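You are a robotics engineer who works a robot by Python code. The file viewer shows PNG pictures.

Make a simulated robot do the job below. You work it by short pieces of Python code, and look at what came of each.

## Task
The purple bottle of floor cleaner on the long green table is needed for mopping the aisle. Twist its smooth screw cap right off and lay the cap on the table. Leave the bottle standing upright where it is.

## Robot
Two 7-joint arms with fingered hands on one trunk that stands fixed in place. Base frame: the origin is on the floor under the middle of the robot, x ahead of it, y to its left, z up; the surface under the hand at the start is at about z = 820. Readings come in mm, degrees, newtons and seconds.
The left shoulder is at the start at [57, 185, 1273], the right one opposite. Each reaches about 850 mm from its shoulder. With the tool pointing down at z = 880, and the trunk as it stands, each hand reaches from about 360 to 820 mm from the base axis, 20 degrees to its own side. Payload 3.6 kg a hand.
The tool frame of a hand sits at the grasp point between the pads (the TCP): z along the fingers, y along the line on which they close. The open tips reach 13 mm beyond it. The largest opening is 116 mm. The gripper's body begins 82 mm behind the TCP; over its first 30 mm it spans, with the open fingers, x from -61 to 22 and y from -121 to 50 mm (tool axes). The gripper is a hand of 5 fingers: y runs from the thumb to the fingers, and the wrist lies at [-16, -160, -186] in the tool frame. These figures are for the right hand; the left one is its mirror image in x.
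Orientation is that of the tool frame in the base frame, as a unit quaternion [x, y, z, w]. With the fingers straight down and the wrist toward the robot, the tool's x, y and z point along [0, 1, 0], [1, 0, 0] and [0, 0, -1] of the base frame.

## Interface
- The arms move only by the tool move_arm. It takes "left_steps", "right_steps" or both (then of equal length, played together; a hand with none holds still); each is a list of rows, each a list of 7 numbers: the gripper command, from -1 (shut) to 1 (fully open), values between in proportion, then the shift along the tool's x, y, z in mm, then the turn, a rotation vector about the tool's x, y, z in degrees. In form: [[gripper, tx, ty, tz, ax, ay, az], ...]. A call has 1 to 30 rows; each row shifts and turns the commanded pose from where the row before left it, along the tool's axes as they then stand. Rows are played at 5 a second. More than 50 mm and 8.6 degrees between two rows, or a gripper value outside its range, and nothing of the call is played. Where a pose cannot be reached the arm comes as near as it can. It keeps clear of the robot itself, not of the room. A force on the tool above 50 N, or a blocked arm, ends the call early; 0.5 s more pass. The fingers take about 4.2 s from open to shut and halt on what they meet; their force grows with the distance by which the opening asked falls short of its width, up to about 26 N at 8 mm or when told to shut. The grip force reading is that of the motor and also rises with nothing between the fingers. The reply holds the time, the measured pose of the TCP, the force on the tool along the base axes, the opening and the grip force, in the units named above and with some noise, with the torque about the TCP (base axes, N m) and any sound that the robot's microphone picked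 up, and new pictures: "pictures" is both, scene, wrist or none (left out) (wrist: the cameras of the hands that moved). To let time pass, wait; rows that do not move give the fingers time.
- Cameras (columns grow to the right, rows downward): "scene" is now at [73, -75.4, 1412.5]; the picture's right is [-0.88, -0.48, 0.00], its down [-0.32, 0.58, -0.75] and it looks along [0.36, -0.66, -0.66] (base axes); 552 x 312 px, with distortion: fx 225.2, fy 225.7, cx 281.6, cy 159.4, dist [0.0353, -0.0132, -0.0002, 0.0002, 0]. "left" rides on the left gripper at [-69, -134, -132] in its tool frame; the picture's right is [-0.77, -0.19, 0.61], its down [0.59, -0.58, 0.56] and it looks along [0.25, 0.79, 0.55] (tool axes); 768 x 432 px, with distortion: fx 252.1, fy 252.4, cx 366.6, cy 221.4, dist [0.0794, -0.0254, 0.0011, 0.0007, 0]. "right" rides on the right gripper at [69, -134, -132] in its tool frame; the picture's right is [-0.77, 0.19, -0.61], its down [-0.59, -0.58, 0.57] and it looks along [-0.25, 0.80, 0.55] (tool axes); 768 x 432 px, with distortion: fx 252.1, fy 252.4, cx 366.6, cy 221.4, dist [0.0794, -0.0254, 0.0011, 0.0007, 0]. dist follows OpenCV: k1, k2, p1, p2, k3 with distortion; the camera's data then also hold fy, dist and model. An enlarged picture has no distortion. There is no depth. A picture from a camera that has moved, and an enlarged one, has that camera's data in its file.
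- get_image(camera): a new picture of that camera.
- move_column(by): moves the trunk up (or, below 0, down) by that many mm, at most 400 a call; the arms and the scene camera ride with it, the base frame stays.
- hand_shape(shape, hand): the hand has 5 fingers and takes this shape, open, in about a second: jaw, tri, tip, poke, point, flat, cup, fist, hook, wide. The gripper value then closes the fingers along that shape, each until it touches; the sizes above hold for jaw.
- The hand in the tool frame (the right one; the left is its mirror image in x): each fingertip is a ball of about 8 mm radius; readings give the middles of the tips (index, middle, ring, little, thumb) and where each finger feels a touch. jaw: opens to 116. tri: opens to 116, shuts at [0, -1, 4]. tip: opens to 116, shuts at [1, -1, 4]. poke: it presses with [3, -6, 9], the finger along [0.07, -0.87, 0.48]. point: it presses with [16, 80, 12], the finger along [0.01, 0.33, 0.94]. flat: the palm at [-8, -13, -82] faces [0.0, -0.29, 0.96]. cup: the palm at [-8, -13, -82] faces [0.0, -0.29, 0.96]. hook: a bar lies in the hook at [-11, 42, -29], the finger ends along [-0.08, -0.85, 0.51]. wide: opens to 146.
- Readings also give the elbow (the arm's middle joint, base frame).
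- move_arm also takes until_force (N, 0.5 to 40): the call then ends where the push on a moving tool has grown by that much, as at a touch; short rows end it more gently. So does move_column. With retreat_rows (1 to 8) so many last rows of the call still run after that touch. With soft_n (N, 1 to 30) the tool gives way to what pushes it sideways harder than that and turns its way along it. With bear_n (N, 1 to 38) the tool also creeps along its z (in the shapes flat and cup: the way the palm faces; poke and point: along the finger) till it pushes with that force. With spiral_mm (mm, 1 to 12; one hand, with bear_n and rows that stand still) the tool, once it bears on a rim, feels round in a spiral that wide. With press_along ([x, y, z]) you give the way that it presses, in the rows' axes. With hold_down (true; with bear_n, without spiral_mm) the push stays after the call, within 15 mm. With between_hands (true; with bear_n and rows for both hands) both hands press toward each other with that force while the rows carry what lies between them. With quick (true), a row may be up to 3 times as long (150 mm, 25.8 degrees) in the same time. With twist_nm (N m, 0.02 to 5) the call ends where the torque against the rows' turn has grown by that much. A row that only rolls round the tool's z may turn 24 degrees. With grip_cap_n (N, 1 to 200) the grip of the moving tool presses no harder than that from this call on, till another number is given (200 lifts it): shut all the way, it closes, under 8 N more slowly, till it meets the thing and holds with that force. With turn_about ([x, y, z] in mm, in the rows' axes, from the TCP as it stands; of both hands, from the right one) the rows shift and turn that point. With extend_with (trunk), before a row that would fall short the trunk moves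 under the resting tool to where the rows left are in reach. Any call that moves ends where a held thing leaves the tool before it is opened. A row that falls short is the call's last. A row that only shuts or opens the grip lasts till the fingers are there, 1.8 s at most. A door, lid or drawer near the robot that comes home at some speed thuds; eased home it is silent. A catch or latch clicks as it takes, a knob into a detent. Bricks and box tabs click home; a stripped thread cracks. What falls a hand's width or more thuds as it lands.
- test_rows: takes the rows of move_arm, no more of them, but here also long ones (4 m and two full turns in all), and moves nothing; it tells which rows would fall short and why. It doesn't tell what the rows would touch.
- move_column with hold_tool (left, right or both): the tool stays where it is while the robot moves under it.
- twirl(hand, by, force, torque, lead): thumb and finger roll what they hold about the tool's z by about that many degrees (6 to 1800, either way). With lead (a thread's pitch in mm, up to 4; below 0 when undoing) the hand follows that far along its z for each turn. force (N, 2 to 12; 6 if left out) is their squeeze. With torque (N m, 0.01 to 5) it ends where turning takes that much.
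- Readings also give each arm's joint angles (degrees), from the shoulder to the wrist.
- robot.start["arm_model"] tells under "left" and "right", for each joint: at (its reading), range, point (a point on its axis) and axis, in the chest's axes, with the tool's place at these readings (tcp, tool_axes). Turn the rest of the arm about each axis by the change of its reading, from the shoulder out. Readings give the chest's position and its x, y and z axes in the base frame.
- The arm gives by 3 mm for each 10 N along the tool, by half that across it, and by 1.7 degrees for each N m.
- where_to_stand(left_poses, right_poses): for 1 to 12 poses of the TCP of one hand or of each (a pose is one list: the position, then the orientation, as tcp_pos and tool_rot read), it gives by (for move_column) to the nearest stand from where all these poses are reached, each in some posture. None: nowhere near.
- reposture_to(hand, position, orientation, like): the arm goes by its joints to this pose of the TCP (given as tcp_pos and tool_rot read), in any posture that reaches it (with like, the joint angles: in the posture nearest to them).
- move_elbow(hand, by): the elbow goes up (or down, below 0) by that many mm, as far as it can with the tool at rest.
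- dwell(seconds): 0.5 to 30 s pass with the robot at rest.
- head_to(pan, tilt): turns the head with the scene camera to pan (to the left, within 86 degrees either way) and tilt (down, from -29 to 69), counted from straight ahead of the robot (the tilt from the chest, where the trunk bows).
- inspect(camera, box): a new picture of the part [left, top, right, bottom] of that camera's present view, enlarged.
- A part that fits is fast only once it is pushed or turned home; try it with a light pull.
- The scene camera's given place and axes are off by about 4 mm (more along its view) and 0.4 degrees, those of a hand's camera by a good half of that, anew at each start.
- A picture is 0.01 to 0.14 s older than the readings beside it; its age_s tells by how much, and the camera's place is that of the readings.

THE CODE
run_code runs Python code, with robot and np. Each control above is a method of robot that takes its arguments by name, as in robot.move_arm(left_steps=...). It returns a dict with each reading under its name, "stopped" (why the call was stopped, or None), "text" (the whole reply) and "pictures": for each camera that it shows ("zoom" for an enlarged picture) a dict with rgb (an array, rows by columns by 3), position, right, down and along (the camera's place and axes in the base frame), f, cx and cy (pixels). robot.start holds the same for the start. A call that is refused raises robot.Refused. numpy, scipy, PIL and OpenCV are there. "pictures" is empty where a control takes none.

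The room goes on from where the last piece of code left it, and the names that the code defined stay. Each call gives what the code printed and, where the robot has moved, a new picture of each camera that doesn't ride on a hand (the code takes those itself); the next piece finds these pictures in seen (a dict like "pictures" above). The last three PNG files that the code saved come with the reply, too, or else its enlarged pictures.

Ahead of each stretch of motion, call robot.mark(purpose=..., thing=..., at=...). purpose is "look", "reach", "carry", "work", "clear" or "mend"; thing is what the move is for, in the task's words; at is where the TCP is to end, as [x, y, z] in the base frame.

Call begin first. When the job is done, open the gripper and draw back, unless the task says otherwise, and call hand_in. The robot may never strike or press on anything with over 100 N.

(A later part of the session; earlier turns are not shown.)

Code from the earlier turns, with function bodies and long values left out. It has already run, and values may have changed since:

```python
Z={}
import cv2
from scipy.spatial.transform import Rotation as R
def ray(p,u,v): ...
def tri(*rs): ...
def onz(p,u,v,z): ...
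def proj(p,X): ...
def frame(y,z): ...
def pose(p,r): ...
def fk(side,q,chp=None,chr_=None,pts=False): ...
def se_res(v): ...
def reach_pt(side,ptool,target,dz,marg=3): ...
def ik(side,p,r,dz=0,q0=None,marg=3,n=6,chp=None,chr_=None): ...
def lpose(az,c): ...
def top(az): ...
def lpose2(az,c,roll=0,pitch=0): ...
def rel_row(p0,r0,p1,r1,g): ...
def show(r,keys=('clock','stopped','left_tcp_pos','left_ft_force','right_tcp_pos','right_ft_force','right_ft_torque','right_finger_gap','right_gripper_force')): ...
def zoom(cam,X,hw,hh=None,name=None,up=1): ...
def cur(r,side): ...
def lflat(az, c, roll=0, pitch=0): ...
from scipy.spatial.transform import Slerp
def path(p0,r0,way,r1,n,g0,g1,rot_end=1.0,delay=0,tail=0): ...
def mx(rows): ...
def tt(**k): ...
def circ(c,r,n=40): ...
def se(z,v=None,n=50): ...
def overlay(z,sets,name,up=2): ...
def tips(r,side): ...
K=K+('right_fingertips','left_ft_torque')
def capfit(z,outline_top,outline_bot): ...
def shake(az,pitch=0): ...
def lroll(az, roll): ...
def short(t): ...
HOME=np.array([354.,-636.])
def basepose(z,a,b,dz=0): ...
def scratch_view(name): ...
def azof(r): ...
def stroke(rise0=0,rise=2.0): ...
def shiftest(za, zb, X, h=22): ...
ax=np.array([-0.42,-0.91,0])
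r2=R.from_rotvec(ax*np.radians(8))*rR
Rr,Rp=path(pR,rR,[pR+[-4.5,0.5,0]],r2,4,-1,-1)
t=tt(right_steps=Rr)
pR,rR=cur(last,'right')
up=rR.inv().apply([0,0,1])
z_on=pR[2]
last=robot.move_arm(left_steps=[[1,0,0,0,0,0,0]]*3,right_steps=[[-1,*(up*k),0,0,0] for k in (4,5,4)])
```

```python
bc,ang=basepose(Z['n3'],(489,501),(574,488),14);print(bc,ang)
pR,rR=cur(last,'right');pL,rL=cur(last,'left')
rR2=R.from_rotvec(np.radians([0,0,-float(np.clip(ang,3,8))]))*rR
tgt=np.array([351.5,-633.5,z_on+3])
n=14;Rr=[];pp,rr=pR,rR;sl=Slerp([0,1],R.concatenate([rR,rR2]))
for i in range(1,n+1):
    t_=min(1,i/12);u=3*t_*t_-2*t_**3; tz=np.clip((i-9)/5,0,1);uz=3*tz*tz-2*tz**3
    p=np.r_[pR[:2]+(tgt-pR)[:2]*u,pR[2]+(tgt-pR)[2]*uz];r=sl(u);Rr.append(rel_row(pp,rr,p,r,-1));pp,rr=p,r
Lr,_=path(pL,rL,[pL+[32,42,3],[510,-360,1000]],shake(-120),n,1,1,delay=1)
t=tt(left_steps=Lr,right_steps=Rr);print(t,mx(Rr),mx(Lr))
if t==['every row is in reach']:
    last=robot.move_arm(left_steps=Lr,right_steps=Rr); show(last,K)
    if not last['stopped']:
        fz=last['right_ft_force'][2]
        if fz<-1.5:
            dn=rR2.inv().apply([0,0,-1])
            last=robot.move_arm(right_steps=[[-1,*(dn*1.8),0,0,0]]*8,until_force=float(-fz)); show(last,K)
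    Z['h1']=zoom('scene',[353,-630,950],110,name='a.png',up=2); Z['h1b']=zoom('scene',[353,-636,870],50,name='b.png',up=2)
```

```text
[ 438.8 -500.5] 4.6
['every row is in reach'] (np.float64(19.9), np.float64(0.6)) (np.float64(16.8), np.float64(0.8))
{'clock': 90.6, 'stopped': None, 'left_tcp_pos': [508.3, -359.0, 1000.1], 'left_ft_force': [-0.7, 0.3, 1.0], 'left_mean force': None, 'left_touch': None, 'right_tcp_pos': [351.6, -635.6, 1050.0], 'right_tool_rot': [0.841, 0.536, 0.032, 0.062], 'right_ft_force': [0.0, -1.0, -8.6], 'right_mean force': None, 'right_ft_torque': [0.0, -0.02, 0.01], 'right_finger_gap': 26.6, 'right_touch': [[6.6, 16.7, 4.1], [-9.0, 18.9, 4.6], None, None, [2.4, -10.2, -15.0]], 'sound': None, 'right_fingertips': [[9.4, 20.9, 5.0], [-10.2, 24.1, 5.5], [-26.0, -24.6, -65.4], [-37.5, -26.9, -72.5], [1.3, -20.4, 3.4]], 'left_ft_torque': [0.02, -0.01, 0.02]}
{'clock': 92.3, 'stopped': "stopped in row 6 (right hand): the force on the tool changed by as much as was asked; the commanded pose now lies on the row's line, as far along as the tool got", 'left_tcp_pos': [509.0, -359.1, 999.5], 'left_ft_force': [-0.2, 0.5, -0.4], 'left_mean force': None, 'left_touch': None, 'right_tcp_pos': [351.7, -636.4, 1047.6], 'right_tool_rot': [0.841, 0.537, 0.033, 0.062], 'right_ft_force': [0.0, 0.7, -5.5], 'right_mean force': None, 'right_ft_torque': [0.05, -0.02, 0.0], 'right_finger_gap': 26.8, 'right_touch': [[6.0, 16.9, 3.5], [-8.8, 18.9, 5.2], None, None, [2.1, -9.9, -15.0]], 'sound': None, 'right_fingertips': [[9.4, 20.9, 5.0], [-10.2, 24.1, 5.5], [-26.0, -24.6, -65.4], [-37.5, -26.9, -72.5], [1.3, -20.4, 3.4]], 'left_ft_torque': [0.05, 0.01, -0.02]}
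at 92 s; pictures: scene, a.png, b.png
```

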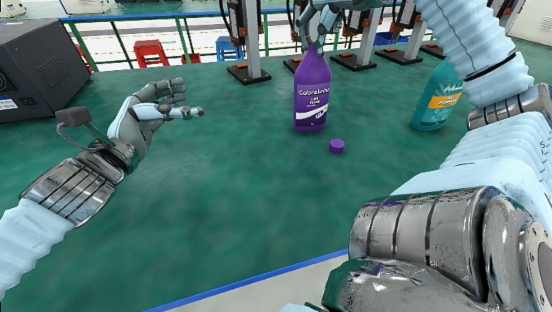

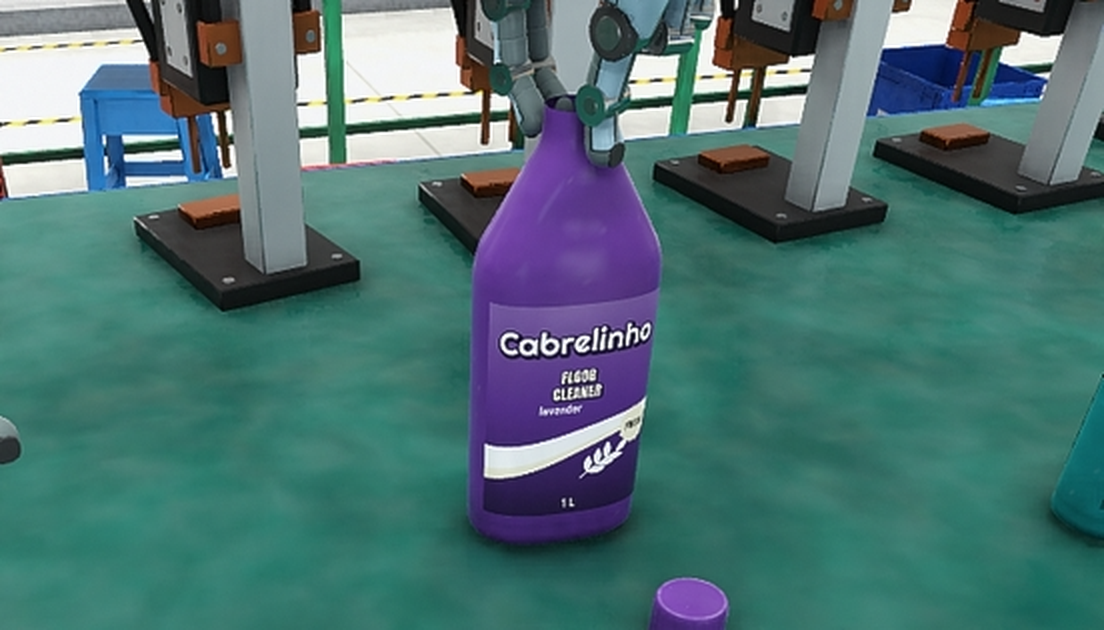

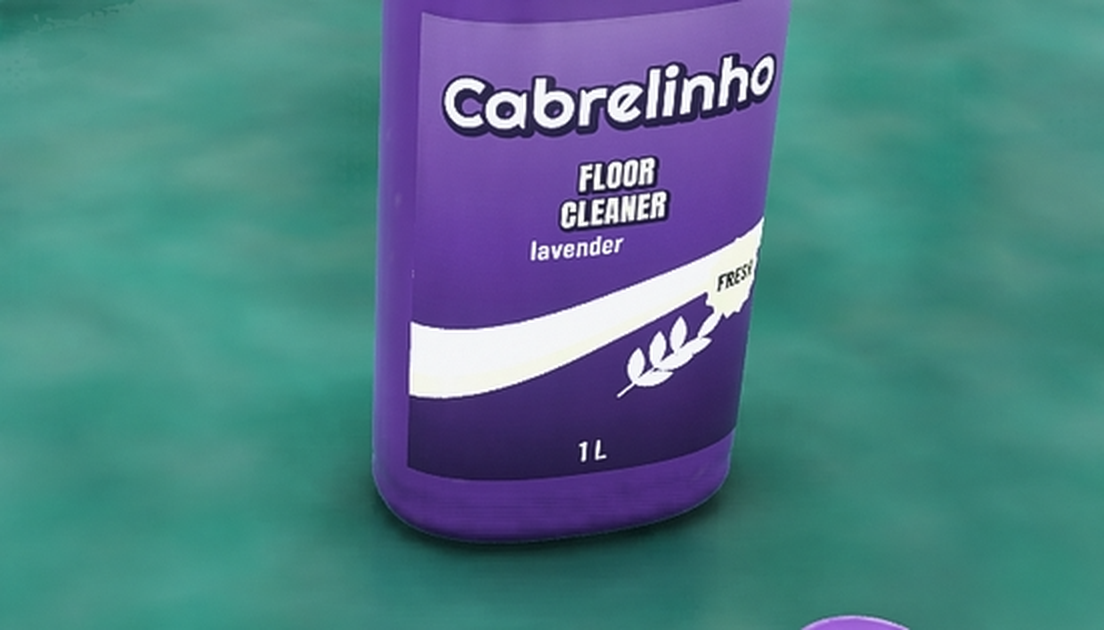

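```python
pR,rR=cur(last,'right'); dn=rR.inv().apply([0,0,-1])
END=[400,-490,1135]
robot.mark(purpose='clear',thing='purple bottle',at=END)
last=robot.move_arm(right_steps=[[-1,*(dn*2),0,0,0],[0.15,0,0,0,0,0,0]]); show(last,K)
pR,rR=cur(last,'right')
Rr,Rp=path(pR,rR,[pR+[0,0,40],[362,-600,1122],END],top(-5),11,0.3,1)
t=tt(right_steps=Rr);print(t,[p.round().tolist() for p,r in Rp])
if t==['every row is in reach'] and not last.get('right_touch'):
    last=robot.move_arm(right_steps=Rr,pictures='wrist'); print(last['text'])
Z['end']=zoom('scene',[310,-620,930],150,name='a.png',up=2); Z['endb']=zoom('scene',[353,-636,870],50,name='b.png',up=2)
zoom('scene',[240,-570,830],26,name='c.png');
```

```text
{'clock': 94.7, 'stopped': None, 'left_tcp_pos': [508.8, -358.7, 999.7], 'left_ft_force': [0.5, -0.3, 0.3], 'left_mean force': None, 'left_touch': None, 'right_tcp_pos': [351.7, -636.2, 1043.5], 'right_tool_rot': [0.841, 0.537, 0.031, 0.062], 'right_ft_force': [1.0, 0.1, -0.3], 'right_mean force': None, 'right_ft_torque': [0.0, -0.01, -0.01], 'right_finger_gap': 67.0, 'right_touch': None, 'sound': None, 'right_fingertips': [[9.4, 42.7, 5.2], [-10.7, 40.8, 3.8], [-24.7, -26.5, -50.4], [-36.8, -29.1, -59.8], [-0.2, -42.0, 5.0]], 'left_ft_torque': [-0.03, -0.02, 0.02]}
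['every row is in reach'] [[351.0, -638.0, 1056.0], [351.0, -638.0, 1072.0], [352.0, -633.0, 1091.0], [356.0, -620.0, 1108.0], [362.0, -600.0, 1122.0], [369.0, -579.0, 1131.0], [376.0, -557.0, 1136.0], [383.0, -536.0, 1137.0], [390.0, -517.0, 1137.0], [396.0, -502.0, 1136.0], [400.0, -490.0, 1135.0]]
clock: 97.3
left_tcp_pos: [508.7, -358.7, 999.8]
left_tool_rot: [0.612, 0.356, -0.611, 0.355]
left_ft_force: [0.2, -1.0, 0.5]
left_ft_torque: [0.02, 0.01, -0.01]
left_finger_gap: 115.6
left_gripper_force: 0.0
left_shape: jaw
left_fingertips: [[-8.8, 66.1, 5.1], [10.2, 65.9, 4.9], [28.1, 65.3, 0.5], [44.2, 65.8, -19.5], [0.4, -66.7, 4.0]]
left_joint angles: [82.6, 16.1, -62.7, 88.7, 13.7, -15.0, 144.5]
left_elbow: [405.5, 164.5, 951.2]
right_tcp_pos: [401.0, -489.5, 1137.8]
right_tool_rot: [0.736, 0.678, 0.002, 0.004]
right_ft_force: [0.7, 0.5, 0.5]
right_ft_torque: [0.0, 0.0, -0.01]
right_finger_gap: 107.2
right_gripper_force: 0.1
right_shape: tri
right_fingertips: [[8.5, 65.9, 5.5], [-8.8, 66.3, 5.0], [-24.7, -26.5, -50.4], [-36.8, -29.1, -59.8], [1.1, -67.2, 4.9]]
right_joint angles: [-35.9, 90.9, 97.2, 98.2, 96.6, -90.6, 10.1]
right_elbow: [49.1, -498.0, 1103.6]
right joints allow a turn about the tool's z of: [50.0, -60.0]
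trunk travel left (down, up): [-240.0, 522.0]
chest position: [68.9, -0.4, 1047.6]
chest axes: [[0.9745, 0.0002, -0.2244], [-0.0001, 1.0, 0.0005], [0.2244, -0.0005, 0.9745]]
head pan, tilt: [-61.5, 41.3]
at 99 s; pictures: scene, a.png, b.png, c.png
```

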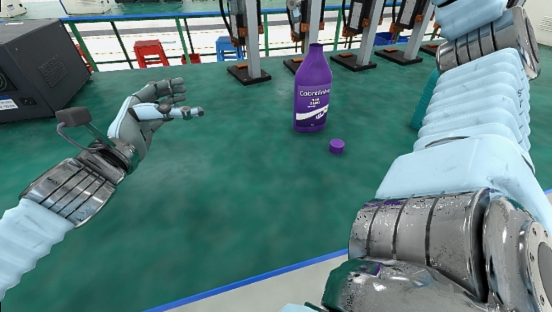

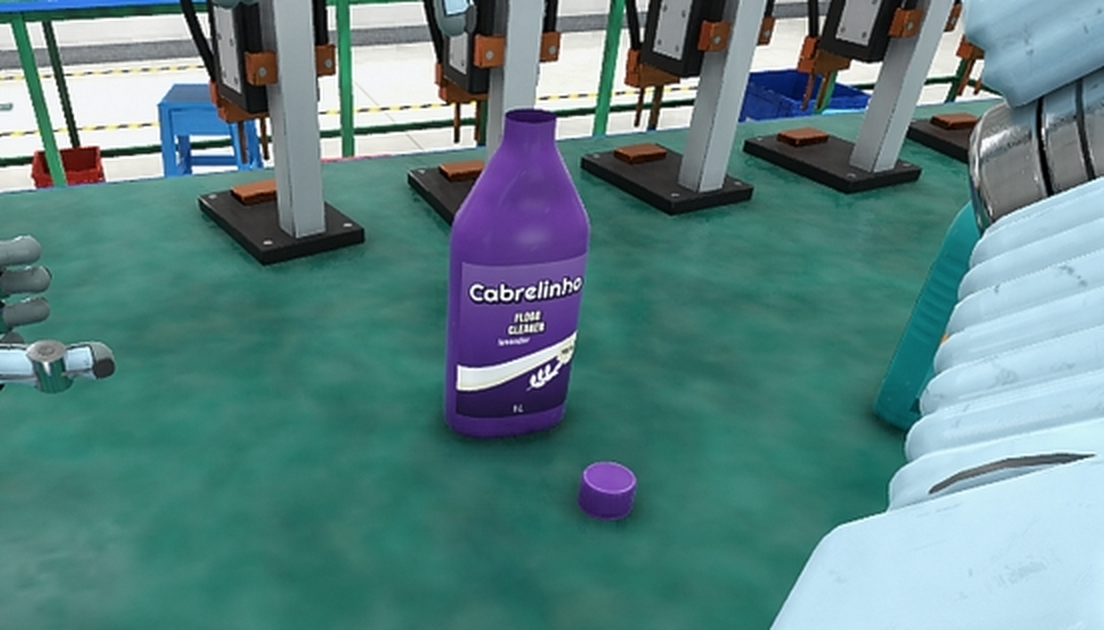

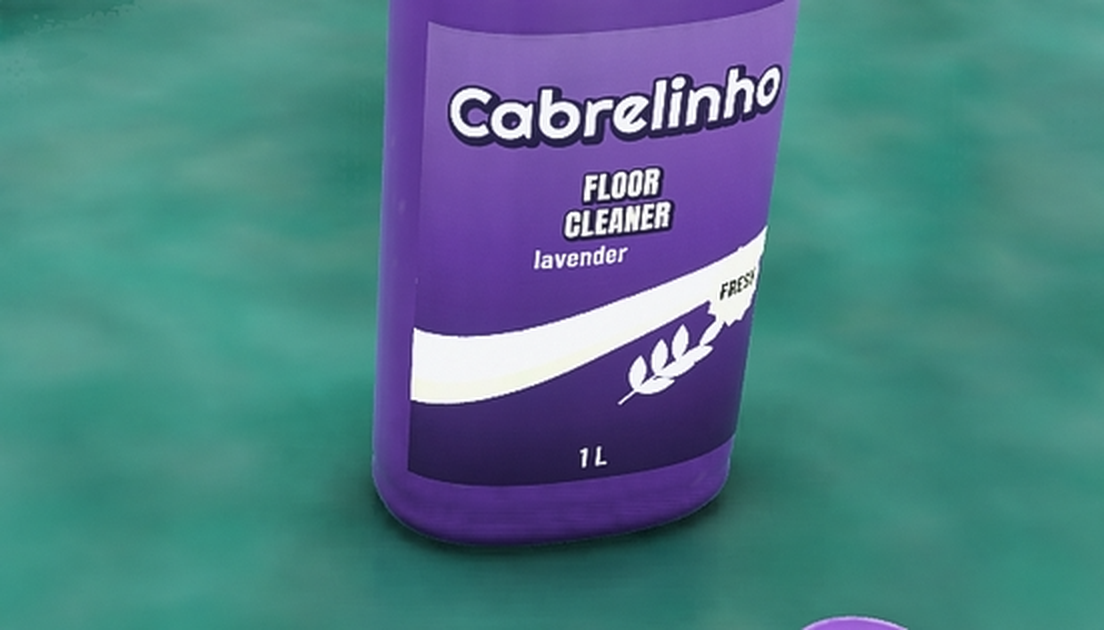

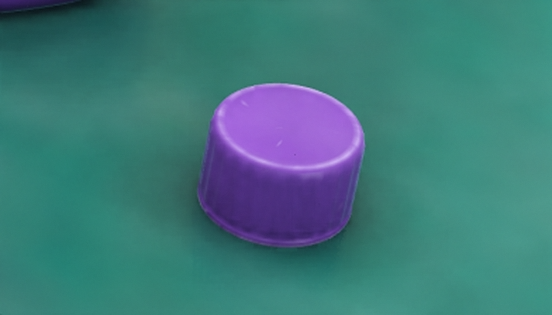

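```python
bc,ang=basepose(Z['endb'],(408,470),(594,457));print(bc,ang,np.linalg.norm(bc-HOME).round(1))
```

```text
[ 349.1 -636.6] -4.0 4.9
at 99 s; pictures: none, as the robot has not moved
```

Request:
hand_in()

```text
Handed in.
```

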